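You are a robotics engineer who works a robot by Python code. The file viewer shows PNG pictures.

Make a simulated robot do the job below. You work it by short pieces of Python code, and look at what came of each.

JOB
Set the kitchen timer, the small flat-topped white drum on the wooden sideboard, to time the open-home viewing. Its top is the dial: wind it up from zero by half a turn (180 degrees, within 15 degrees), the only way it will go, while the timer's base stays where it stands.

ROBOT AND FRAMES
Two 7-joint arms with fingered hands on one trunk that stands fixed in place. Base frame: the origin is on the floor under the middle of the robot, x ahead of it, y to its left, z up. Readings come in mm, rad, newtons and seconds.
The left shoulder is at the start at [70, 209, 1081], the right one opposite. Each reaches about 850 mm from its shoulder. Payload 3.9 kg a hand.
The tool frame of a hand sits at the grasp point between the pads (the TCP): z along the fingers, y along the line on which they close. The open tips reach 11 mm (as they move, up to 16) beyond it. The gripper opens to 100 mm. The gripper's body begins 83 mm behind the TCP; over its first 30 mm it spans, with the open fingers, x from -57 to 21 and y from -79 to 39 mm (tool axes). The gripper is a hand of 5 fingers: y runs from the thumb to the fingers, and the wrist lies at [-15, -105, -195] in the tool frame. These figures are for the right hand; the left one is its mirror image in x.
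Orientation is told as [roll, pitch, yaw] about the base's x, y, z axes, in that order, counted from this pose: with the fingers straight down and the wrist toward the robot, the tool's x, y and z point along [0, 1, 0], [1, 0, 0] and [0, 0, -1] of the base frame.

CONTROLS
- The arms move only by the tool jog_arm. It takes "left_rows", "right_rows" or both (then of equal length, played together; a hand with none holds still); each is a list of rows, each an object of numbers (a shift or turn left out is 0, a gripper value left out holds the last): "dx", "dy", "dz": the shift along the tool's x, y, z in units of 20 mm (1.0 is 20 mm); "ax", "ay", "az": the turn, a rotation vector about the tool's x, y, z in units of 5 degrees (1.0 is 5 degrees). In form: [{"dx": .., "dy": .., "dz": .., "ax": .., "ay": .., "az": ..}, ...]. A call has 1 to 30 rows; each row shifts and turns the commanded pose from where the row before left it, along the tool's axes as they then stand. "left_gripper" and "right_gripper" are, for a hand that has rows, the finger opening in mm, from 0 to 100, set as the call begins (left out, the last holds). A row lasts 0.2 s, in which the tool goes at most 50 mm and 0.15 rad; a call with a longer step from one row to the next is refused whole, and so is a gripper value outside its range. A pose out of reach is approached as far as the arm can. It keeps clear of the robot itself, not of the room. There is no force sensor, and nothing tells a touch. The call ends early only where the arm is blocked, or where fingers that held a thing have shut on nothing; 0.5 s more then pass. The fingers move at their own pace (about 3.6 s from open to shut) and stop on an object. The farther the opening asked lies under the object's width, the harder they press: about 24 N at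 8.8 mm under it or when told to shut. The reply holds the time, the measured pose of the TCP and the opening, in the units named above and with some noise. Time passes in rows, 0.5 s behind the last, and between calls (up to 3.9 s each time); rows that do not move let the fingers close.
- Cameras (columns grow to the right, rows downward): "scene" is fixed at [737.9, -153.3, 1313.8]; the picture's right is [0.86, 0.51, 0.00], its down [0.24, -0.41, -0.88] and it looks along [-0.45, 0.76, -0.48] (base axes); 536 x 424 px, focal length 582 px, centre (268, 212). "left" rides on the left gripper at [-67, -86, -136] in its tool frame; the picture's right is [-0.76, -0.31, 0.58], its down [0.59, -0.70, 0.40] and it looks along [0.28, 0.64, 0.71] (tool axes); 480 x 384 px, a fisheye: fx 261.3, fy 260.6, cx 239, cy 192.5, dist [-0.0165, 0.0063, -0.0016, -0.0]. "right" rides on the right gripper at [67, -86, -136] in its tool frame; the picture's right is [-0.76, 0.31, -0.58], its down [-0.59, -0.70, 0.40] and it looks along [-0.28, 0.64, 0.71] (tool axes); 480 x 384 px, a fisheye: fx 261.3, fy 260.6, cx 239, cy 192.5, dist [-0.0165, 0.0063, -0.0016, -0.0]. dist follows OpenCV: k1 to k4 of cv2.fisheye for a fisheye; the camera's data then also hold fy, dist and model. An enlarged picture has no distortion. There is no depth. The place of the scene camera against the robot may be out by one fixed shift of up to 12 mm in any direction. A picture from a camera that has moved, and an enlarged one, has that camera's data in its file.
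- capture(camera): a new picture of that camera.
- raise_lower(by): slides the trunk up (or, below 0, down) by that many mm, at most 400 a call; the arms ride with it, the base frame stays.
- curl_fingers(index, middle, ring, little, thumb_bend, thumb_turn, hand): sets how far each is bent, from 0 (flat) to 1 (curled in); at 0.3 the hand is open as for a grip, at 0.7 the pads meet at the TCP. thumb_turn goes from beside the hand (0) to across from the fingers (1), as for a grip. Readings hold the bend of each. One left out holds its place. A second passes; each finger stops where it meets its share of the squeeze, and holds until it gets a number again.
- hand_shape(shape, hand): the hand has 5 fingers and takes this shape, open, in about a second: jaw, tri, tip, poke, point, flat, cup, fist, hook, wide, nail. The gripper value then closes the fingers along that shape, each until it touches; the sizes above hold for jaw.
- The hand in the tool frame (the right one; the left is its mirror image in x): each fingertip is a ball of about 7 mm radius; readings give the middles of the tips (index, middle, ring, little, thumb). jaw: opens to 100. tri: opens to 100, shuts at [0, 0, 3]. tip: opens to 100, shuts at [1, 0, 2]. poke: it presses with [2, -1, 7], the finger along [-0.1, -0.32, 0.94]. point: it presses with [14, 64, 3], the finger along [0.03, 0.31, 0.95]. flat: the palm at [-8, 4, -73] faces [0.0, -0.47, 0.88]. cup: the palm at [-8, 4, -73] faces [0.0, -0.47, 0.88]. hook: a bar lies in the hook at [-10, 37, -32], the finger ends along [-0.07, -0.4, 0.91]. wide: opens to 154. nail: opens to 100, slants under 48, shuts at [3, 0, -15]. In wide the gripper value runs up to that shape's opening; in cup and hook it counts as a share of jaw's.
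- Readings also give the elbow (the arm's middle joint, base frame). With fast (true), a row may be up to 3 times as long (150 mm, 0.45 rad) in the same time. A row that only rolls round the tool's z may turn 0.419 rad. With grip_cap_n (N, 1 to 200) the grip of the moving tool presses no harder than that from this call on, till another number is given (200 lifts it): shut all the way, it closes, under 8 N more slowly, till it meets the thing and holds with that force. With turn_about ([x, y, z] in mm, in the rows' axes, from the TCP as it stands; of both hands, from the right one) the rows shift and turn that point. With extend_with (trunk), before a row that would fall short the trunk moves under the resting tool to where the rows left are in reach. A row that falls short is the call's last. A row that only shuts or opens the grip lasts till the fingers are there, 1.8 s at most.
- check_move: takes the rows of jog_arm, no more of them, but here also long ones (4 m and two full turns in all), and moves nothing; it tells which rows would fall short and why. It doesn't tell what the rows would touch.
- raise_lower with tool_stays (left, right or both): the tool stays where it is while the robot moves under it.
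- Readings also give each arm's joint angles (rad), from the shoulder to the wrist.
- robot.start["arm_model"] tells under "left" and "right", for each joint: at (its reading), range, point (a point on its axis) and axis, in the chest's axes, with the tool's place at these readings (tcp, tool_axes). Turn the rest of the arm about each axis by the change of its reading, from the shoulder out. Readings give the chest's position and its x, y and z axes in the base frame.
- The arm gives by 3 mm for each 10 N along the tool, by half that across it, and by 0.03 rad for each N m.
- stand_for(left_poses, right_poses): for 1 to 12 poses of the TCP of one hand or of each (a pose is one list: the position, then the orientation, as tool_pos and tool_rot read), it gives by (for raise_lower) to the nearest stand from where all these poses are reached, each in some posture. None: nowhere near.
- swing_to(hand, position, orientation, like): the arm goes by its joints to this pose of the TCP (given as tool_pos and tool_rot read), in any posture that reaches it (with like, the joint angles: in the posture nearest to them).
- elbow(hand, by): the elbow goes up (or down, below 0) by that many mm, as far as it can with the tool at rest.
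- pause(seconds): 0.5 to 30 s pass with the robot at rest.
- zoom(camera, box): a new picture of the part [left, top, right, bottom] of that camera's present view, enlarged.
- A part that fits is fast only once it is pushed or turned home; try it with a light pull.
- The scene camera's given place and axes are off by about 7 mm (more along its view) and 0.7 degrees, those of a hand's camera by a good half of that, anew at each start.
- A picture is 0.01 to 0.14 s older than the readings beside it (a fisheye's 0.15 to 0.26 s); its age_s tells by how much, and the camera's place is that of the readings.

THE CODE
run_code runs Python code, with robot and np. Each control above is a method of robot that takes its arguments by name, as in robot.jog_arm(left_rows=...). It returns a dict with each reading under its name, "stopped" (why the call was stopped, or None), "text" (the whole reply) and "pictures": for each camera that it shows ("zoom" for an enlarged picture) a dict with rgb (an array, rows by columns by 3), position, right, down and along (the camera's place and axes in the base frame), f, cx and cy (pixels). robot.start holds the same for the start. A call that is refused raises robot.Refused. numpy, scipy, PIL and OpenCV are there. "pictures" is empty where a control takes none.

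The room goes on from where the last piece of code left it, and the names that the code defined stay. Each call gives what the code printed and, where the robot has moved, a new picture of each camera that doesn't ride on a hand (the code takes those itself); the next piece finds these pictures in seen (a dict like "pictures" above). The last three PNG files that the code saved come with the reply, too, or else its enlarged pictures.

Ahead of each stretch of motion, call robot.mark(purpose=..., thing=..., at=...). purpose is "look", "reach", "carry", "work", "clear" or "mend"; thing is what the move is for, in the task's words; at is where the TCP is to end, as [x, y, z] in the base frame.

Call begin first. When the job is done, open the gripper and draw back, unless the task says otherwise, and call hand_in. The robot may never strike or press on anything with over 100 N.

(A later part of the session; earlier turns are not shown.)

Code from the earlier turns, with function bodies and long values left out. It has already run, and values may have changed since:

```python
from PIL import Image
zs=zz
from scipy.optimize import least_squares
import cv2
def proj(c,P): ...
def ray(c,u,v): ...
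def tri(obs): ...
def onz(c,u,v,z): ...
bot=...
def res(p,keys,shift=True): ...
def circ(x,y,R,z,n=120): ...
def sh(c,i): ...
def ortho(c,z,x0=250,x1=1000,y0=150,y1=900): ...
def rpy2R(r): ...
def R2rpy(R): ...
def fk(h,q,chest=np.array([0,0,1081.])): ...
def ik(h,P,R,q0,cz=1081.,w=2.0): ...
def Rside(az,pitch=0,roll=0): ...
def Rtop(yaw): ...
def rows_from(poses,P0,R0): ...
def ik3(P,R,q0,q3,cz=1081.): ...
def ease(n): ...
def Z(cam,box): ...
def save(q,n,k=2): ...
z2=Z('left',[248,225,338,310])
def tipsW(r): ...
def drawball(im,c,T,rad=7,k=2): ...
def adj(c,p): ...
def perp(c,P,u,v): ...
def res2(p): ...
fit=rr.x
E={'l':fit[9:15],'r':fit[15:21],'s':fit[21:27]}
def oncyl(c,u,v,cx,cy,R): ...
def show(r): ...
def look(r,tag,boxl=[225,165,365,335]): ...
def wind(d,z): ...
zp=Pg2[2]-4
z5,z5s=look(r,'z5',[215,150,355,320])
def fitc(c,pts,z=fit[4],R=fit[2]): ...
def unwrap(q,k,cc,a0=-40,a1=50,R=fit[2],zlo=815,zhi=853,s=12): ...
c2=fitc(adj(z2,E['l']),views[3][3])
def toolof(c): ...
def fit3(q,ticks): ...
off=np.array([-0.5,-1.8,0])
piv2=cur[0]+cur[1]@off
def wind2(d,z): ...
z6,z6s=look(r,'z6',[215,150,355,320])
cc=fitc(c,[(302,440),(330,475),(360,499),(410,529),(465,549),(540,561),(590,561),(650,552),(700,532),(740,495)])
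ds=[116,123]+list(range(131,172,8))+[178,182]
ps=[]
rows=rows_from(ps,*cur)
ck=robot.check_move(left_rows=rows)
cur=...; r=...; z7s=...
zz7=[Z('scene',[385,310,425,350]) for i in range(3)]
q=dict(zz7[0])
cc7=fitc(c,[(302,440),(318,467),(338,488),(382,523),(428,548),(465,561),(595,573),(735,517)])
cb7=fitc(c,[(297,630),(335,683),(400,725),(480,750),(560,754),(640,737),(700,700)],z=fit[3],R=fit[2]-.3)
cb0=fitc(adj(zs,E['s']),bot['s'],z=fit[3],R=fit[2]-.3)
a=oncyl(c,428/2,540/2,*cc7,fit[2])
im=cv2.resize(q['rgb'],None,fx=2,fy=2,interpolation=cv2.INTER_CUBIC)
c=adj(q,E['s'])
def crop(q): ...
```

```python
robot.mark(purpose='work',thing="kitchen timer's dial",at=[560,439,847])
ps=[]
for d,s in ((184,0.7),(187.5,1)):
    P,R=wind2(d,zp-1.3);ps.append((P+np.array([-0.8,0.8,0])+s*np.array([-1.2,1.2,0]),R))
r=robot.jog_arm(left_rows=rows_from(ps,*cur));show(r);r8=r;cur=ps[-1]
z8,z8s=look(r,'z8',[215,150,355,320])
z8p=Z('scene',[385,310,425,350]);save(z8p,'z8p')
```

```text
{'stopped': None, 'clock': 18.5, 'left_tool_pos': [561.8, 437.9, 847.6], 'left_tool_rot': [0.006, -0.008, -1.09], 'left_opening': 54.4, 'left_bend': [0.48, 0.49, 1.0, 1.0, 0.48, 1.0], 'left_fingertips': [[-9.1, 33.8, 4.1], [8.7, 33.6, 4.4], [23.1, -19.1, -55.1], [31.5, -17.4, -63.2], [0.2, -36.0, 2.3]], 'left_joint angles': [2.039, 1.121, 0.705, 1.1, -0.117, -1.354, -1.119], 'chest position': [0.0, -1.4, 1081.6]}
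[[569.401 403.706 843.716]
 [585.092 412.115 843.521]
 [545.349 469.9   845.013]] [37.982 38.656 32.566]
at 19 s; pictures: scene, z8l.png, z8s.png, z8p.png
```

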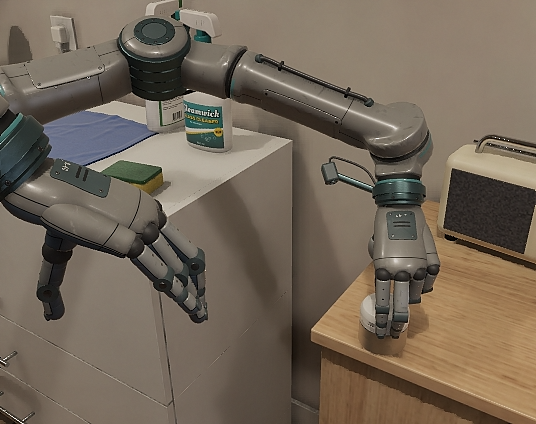

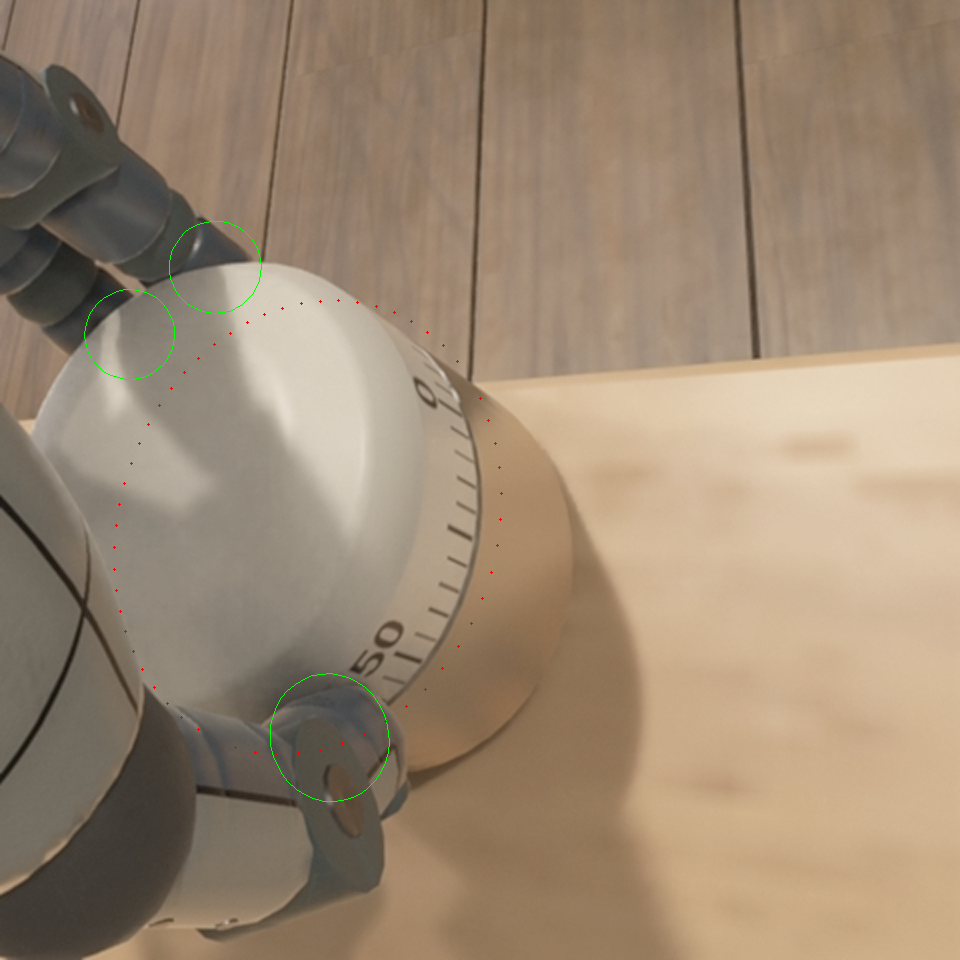

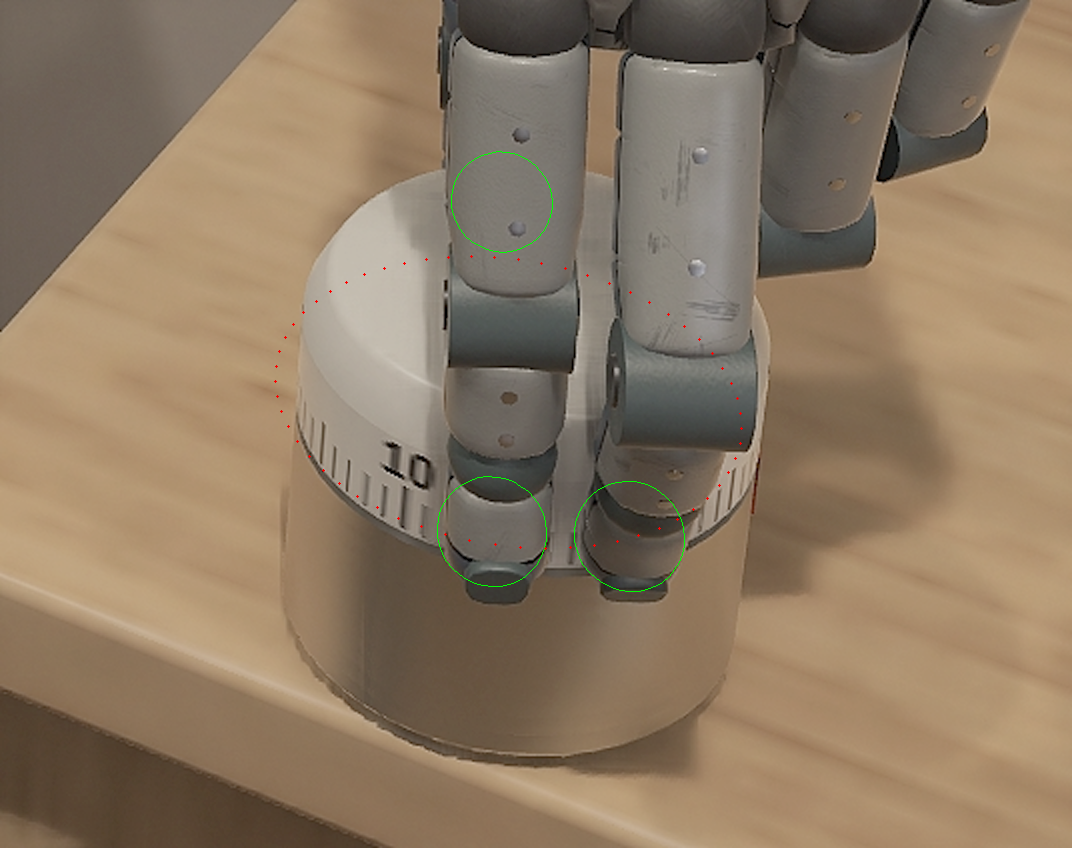

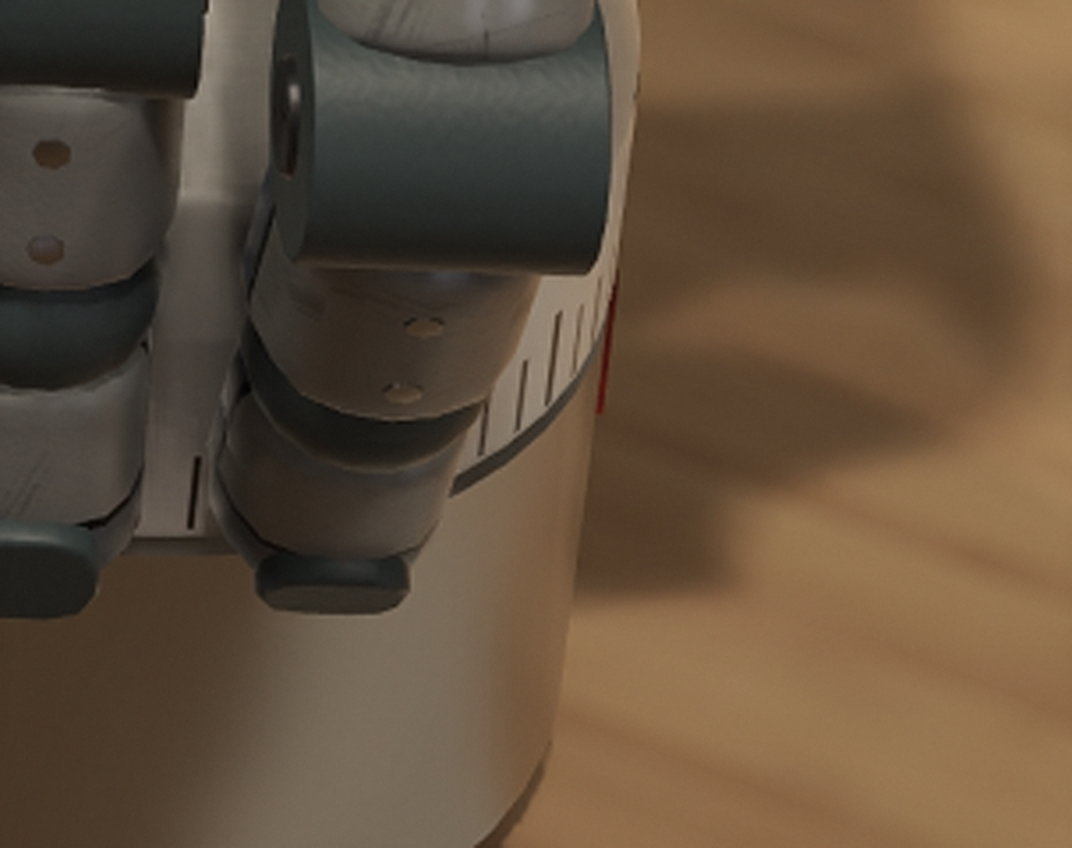

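```python
P,R=cur
P1=P+[0,0,4.5];Pend=P1+np.array([-25,0,115.])
ps=[(P1,R)]*4+[(P1+np.array([-25*max(0,(s-.3)/.7)**1.5,0,115*s]),R) for s in ease(8)]
rows=rows_from(ps,*cur)
ck=robot.check_move(left_rows=rows);print(ck['text'])
if ck['text'].startswith('every'):
    robot.mark(purpose='clear',thing="kitchen timer",at=[float(v) for v in Pend])
    r=robot.jog_arm(left_rows=rows,left_gripper=100);show(r);r9=r;cur=ps[-1]
    z9s=Z('scene',[340,275,430,365]);save(z9s,'z9s')
    z9p=Z('scene',[385,310,425,350]);save(z9p,'z9p')
    z9r=Z('right',[120,55,190,125]);save(z9r,'z9r')
```

```text
every row is in reach
left fingertips at the last pose, as now bent (base frame): [[543.0, 406.0, 959.0], [559.0, 414.0, 959.0], [547.0, 468.0, 1018.0], [556.0, 470.0, 1026.0], [519.0, 472.0, 960.0]]
{'stopped': None, 'clock': 21.3, 'left_tool_pos': [537.0, 441.6, 961.6], 'left_tool_rot': [0.001, 0.0, -1.089], 'left_opening': 100.2, 'left_bend': [0.3, 0.3, 0.94, 0.96, 0.28, 0.98], 'left_fingertips': [[-9.1, 56.0, 0.5], [9.0, 57.1, 3.7], [24.3, -17.2, -41.3], [33.1, -15.8, -49.2], [-0.1, -58.4, 3.3]], 'left_joint angles': [2.396, 1.194, 0.649, 1.204, -0.175, -1.602, -0.819], 'chest position': [0.1, 0.1, 1080.5]}
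at 21 s; pictures: scene, z9s.png, z9p.png, z9r.png
```

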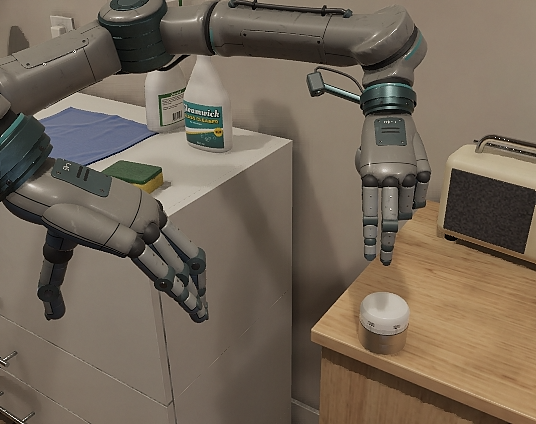

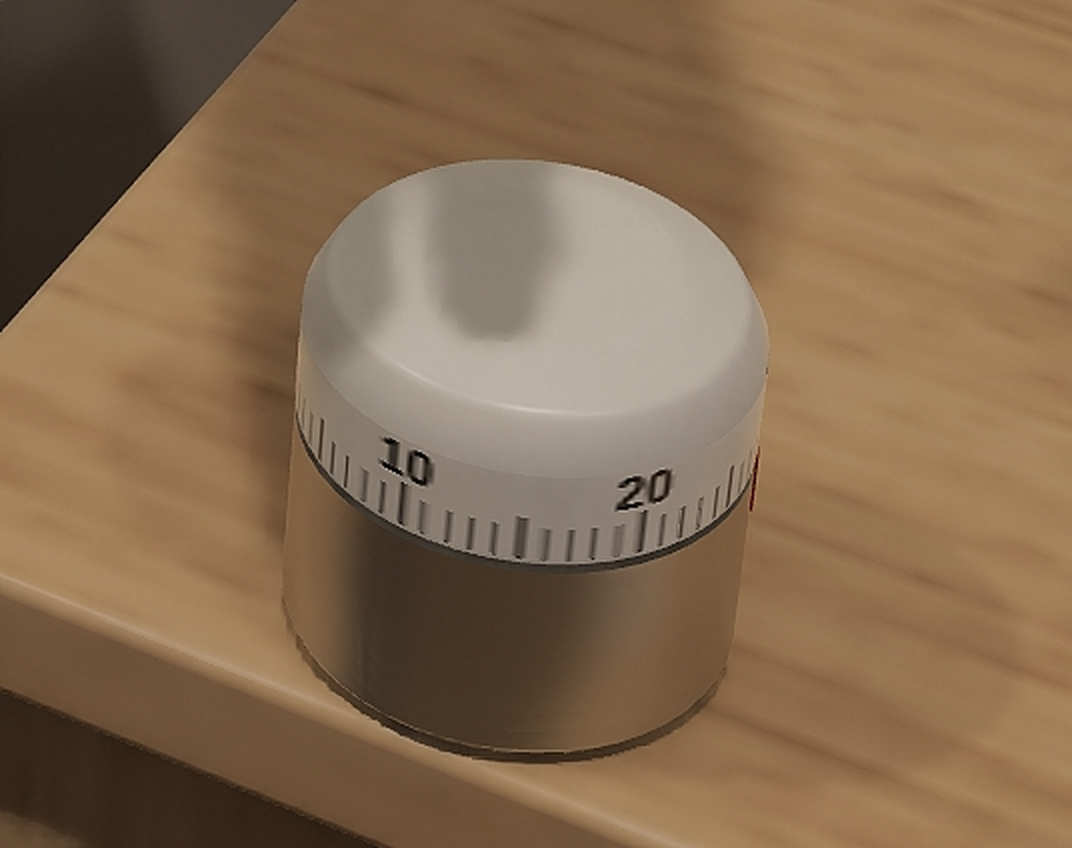

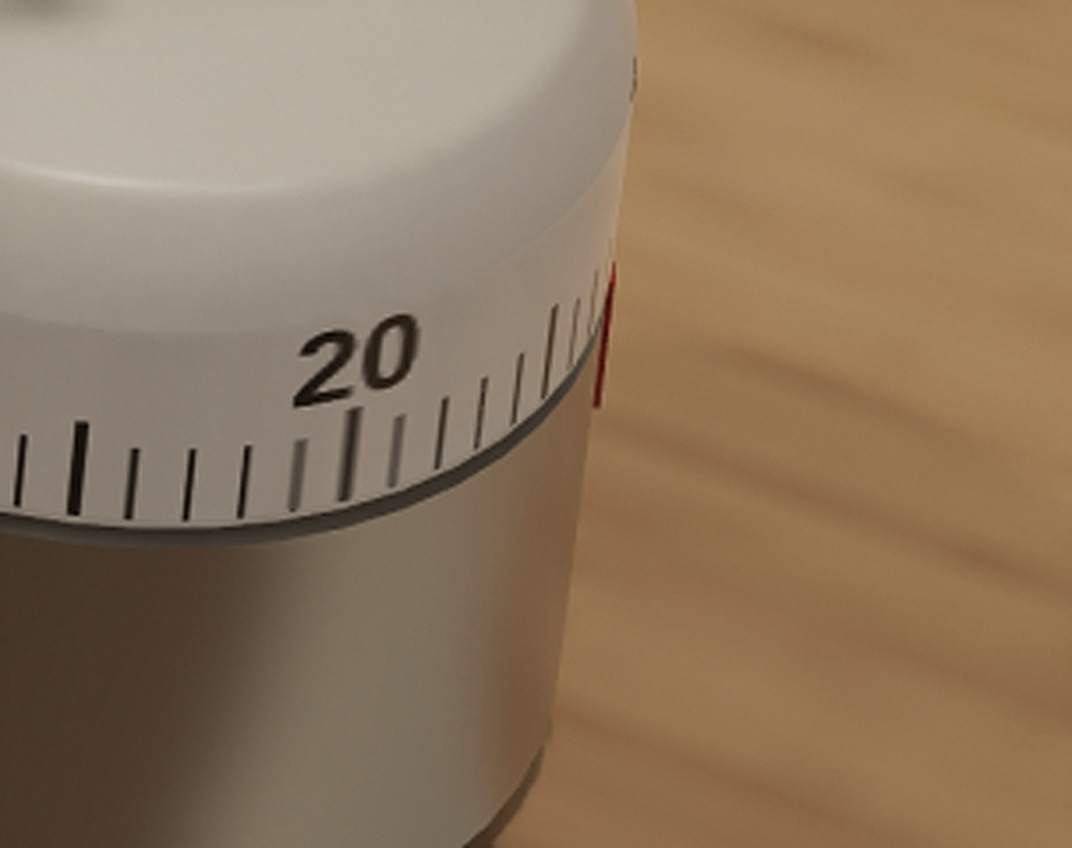

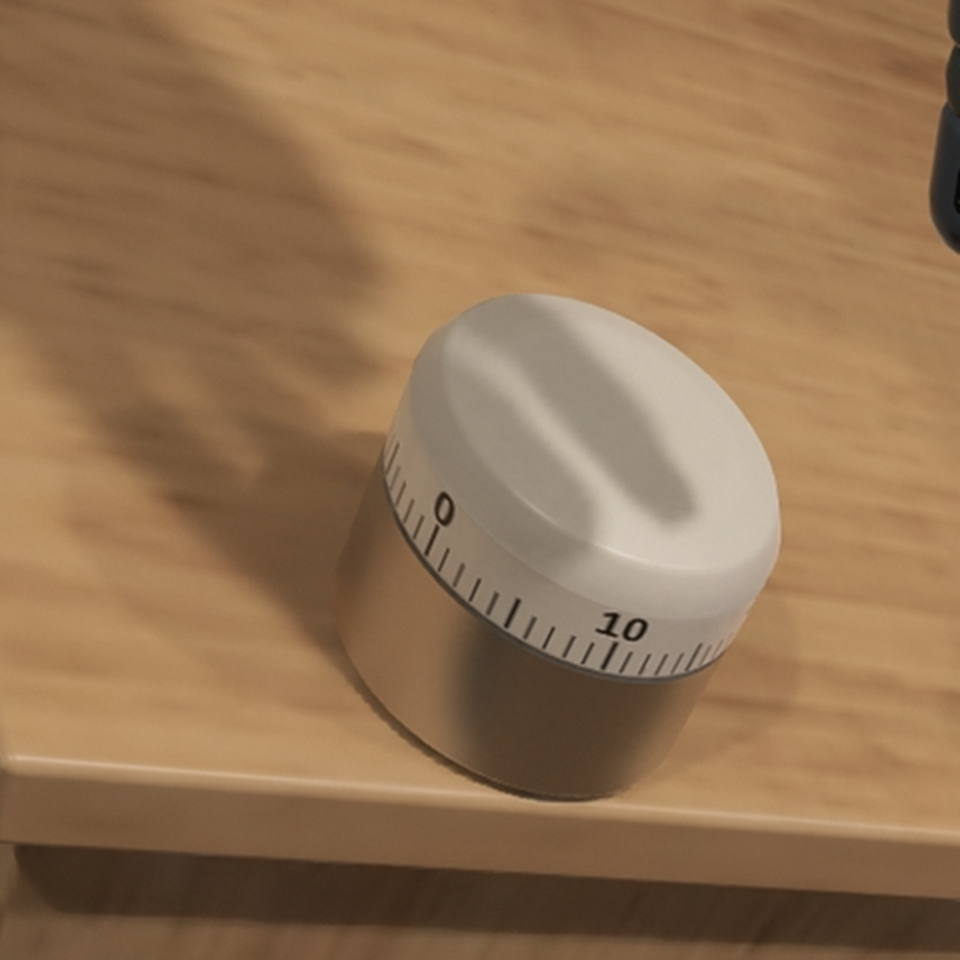

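```python
c=adj(z9p,E['s']);ticks={15:(74,515),20:(344,500),22:(437,469),24:(513,424),25:(544,398)}
c_=adj(z9s,E['s']);ticks2={5:(320,460),10:(401,523),15:(521,558),20:(641,551),25:(728,504)}
def f(p):
    o=[]
    for cam,tk in ((c,ticks),(c_,ticks2)):
        for m,(u,v) in tk.items():
            a=np.radians(p[2]+6*m);o+=list(perp(cam,np.array([p[0]+fit[2]*np.cos(a),p[1]+fit[2]*np.sin(a),fit[4]+.9]),u/2,v/2))
    return o
p=least_squares(f,[561,437,-159]).x
az=least_squares(lambda a:perp(c,np.array([p[0]+31.7*np.cos(np.radians(a[0])),p[1]+31.7*np.sin(np.radians(a[0])),826.7]),596/2,407/2),[18]).x[0]+2.1
print('shift',p[:2]-fit[:2],'dial turned',fit[5]-p[2],'base turned',fit[5]-az,'wound',az-p[2])
```

```text
shift [ 3.036 -2.352] dial turned 186.90102806086784 base turned 10.609682539120325 wound 176.29134552174753
at 21 s; pictures: none, as the robot has not moved
```

Request:
hand_in()

```text
Handed in.
```

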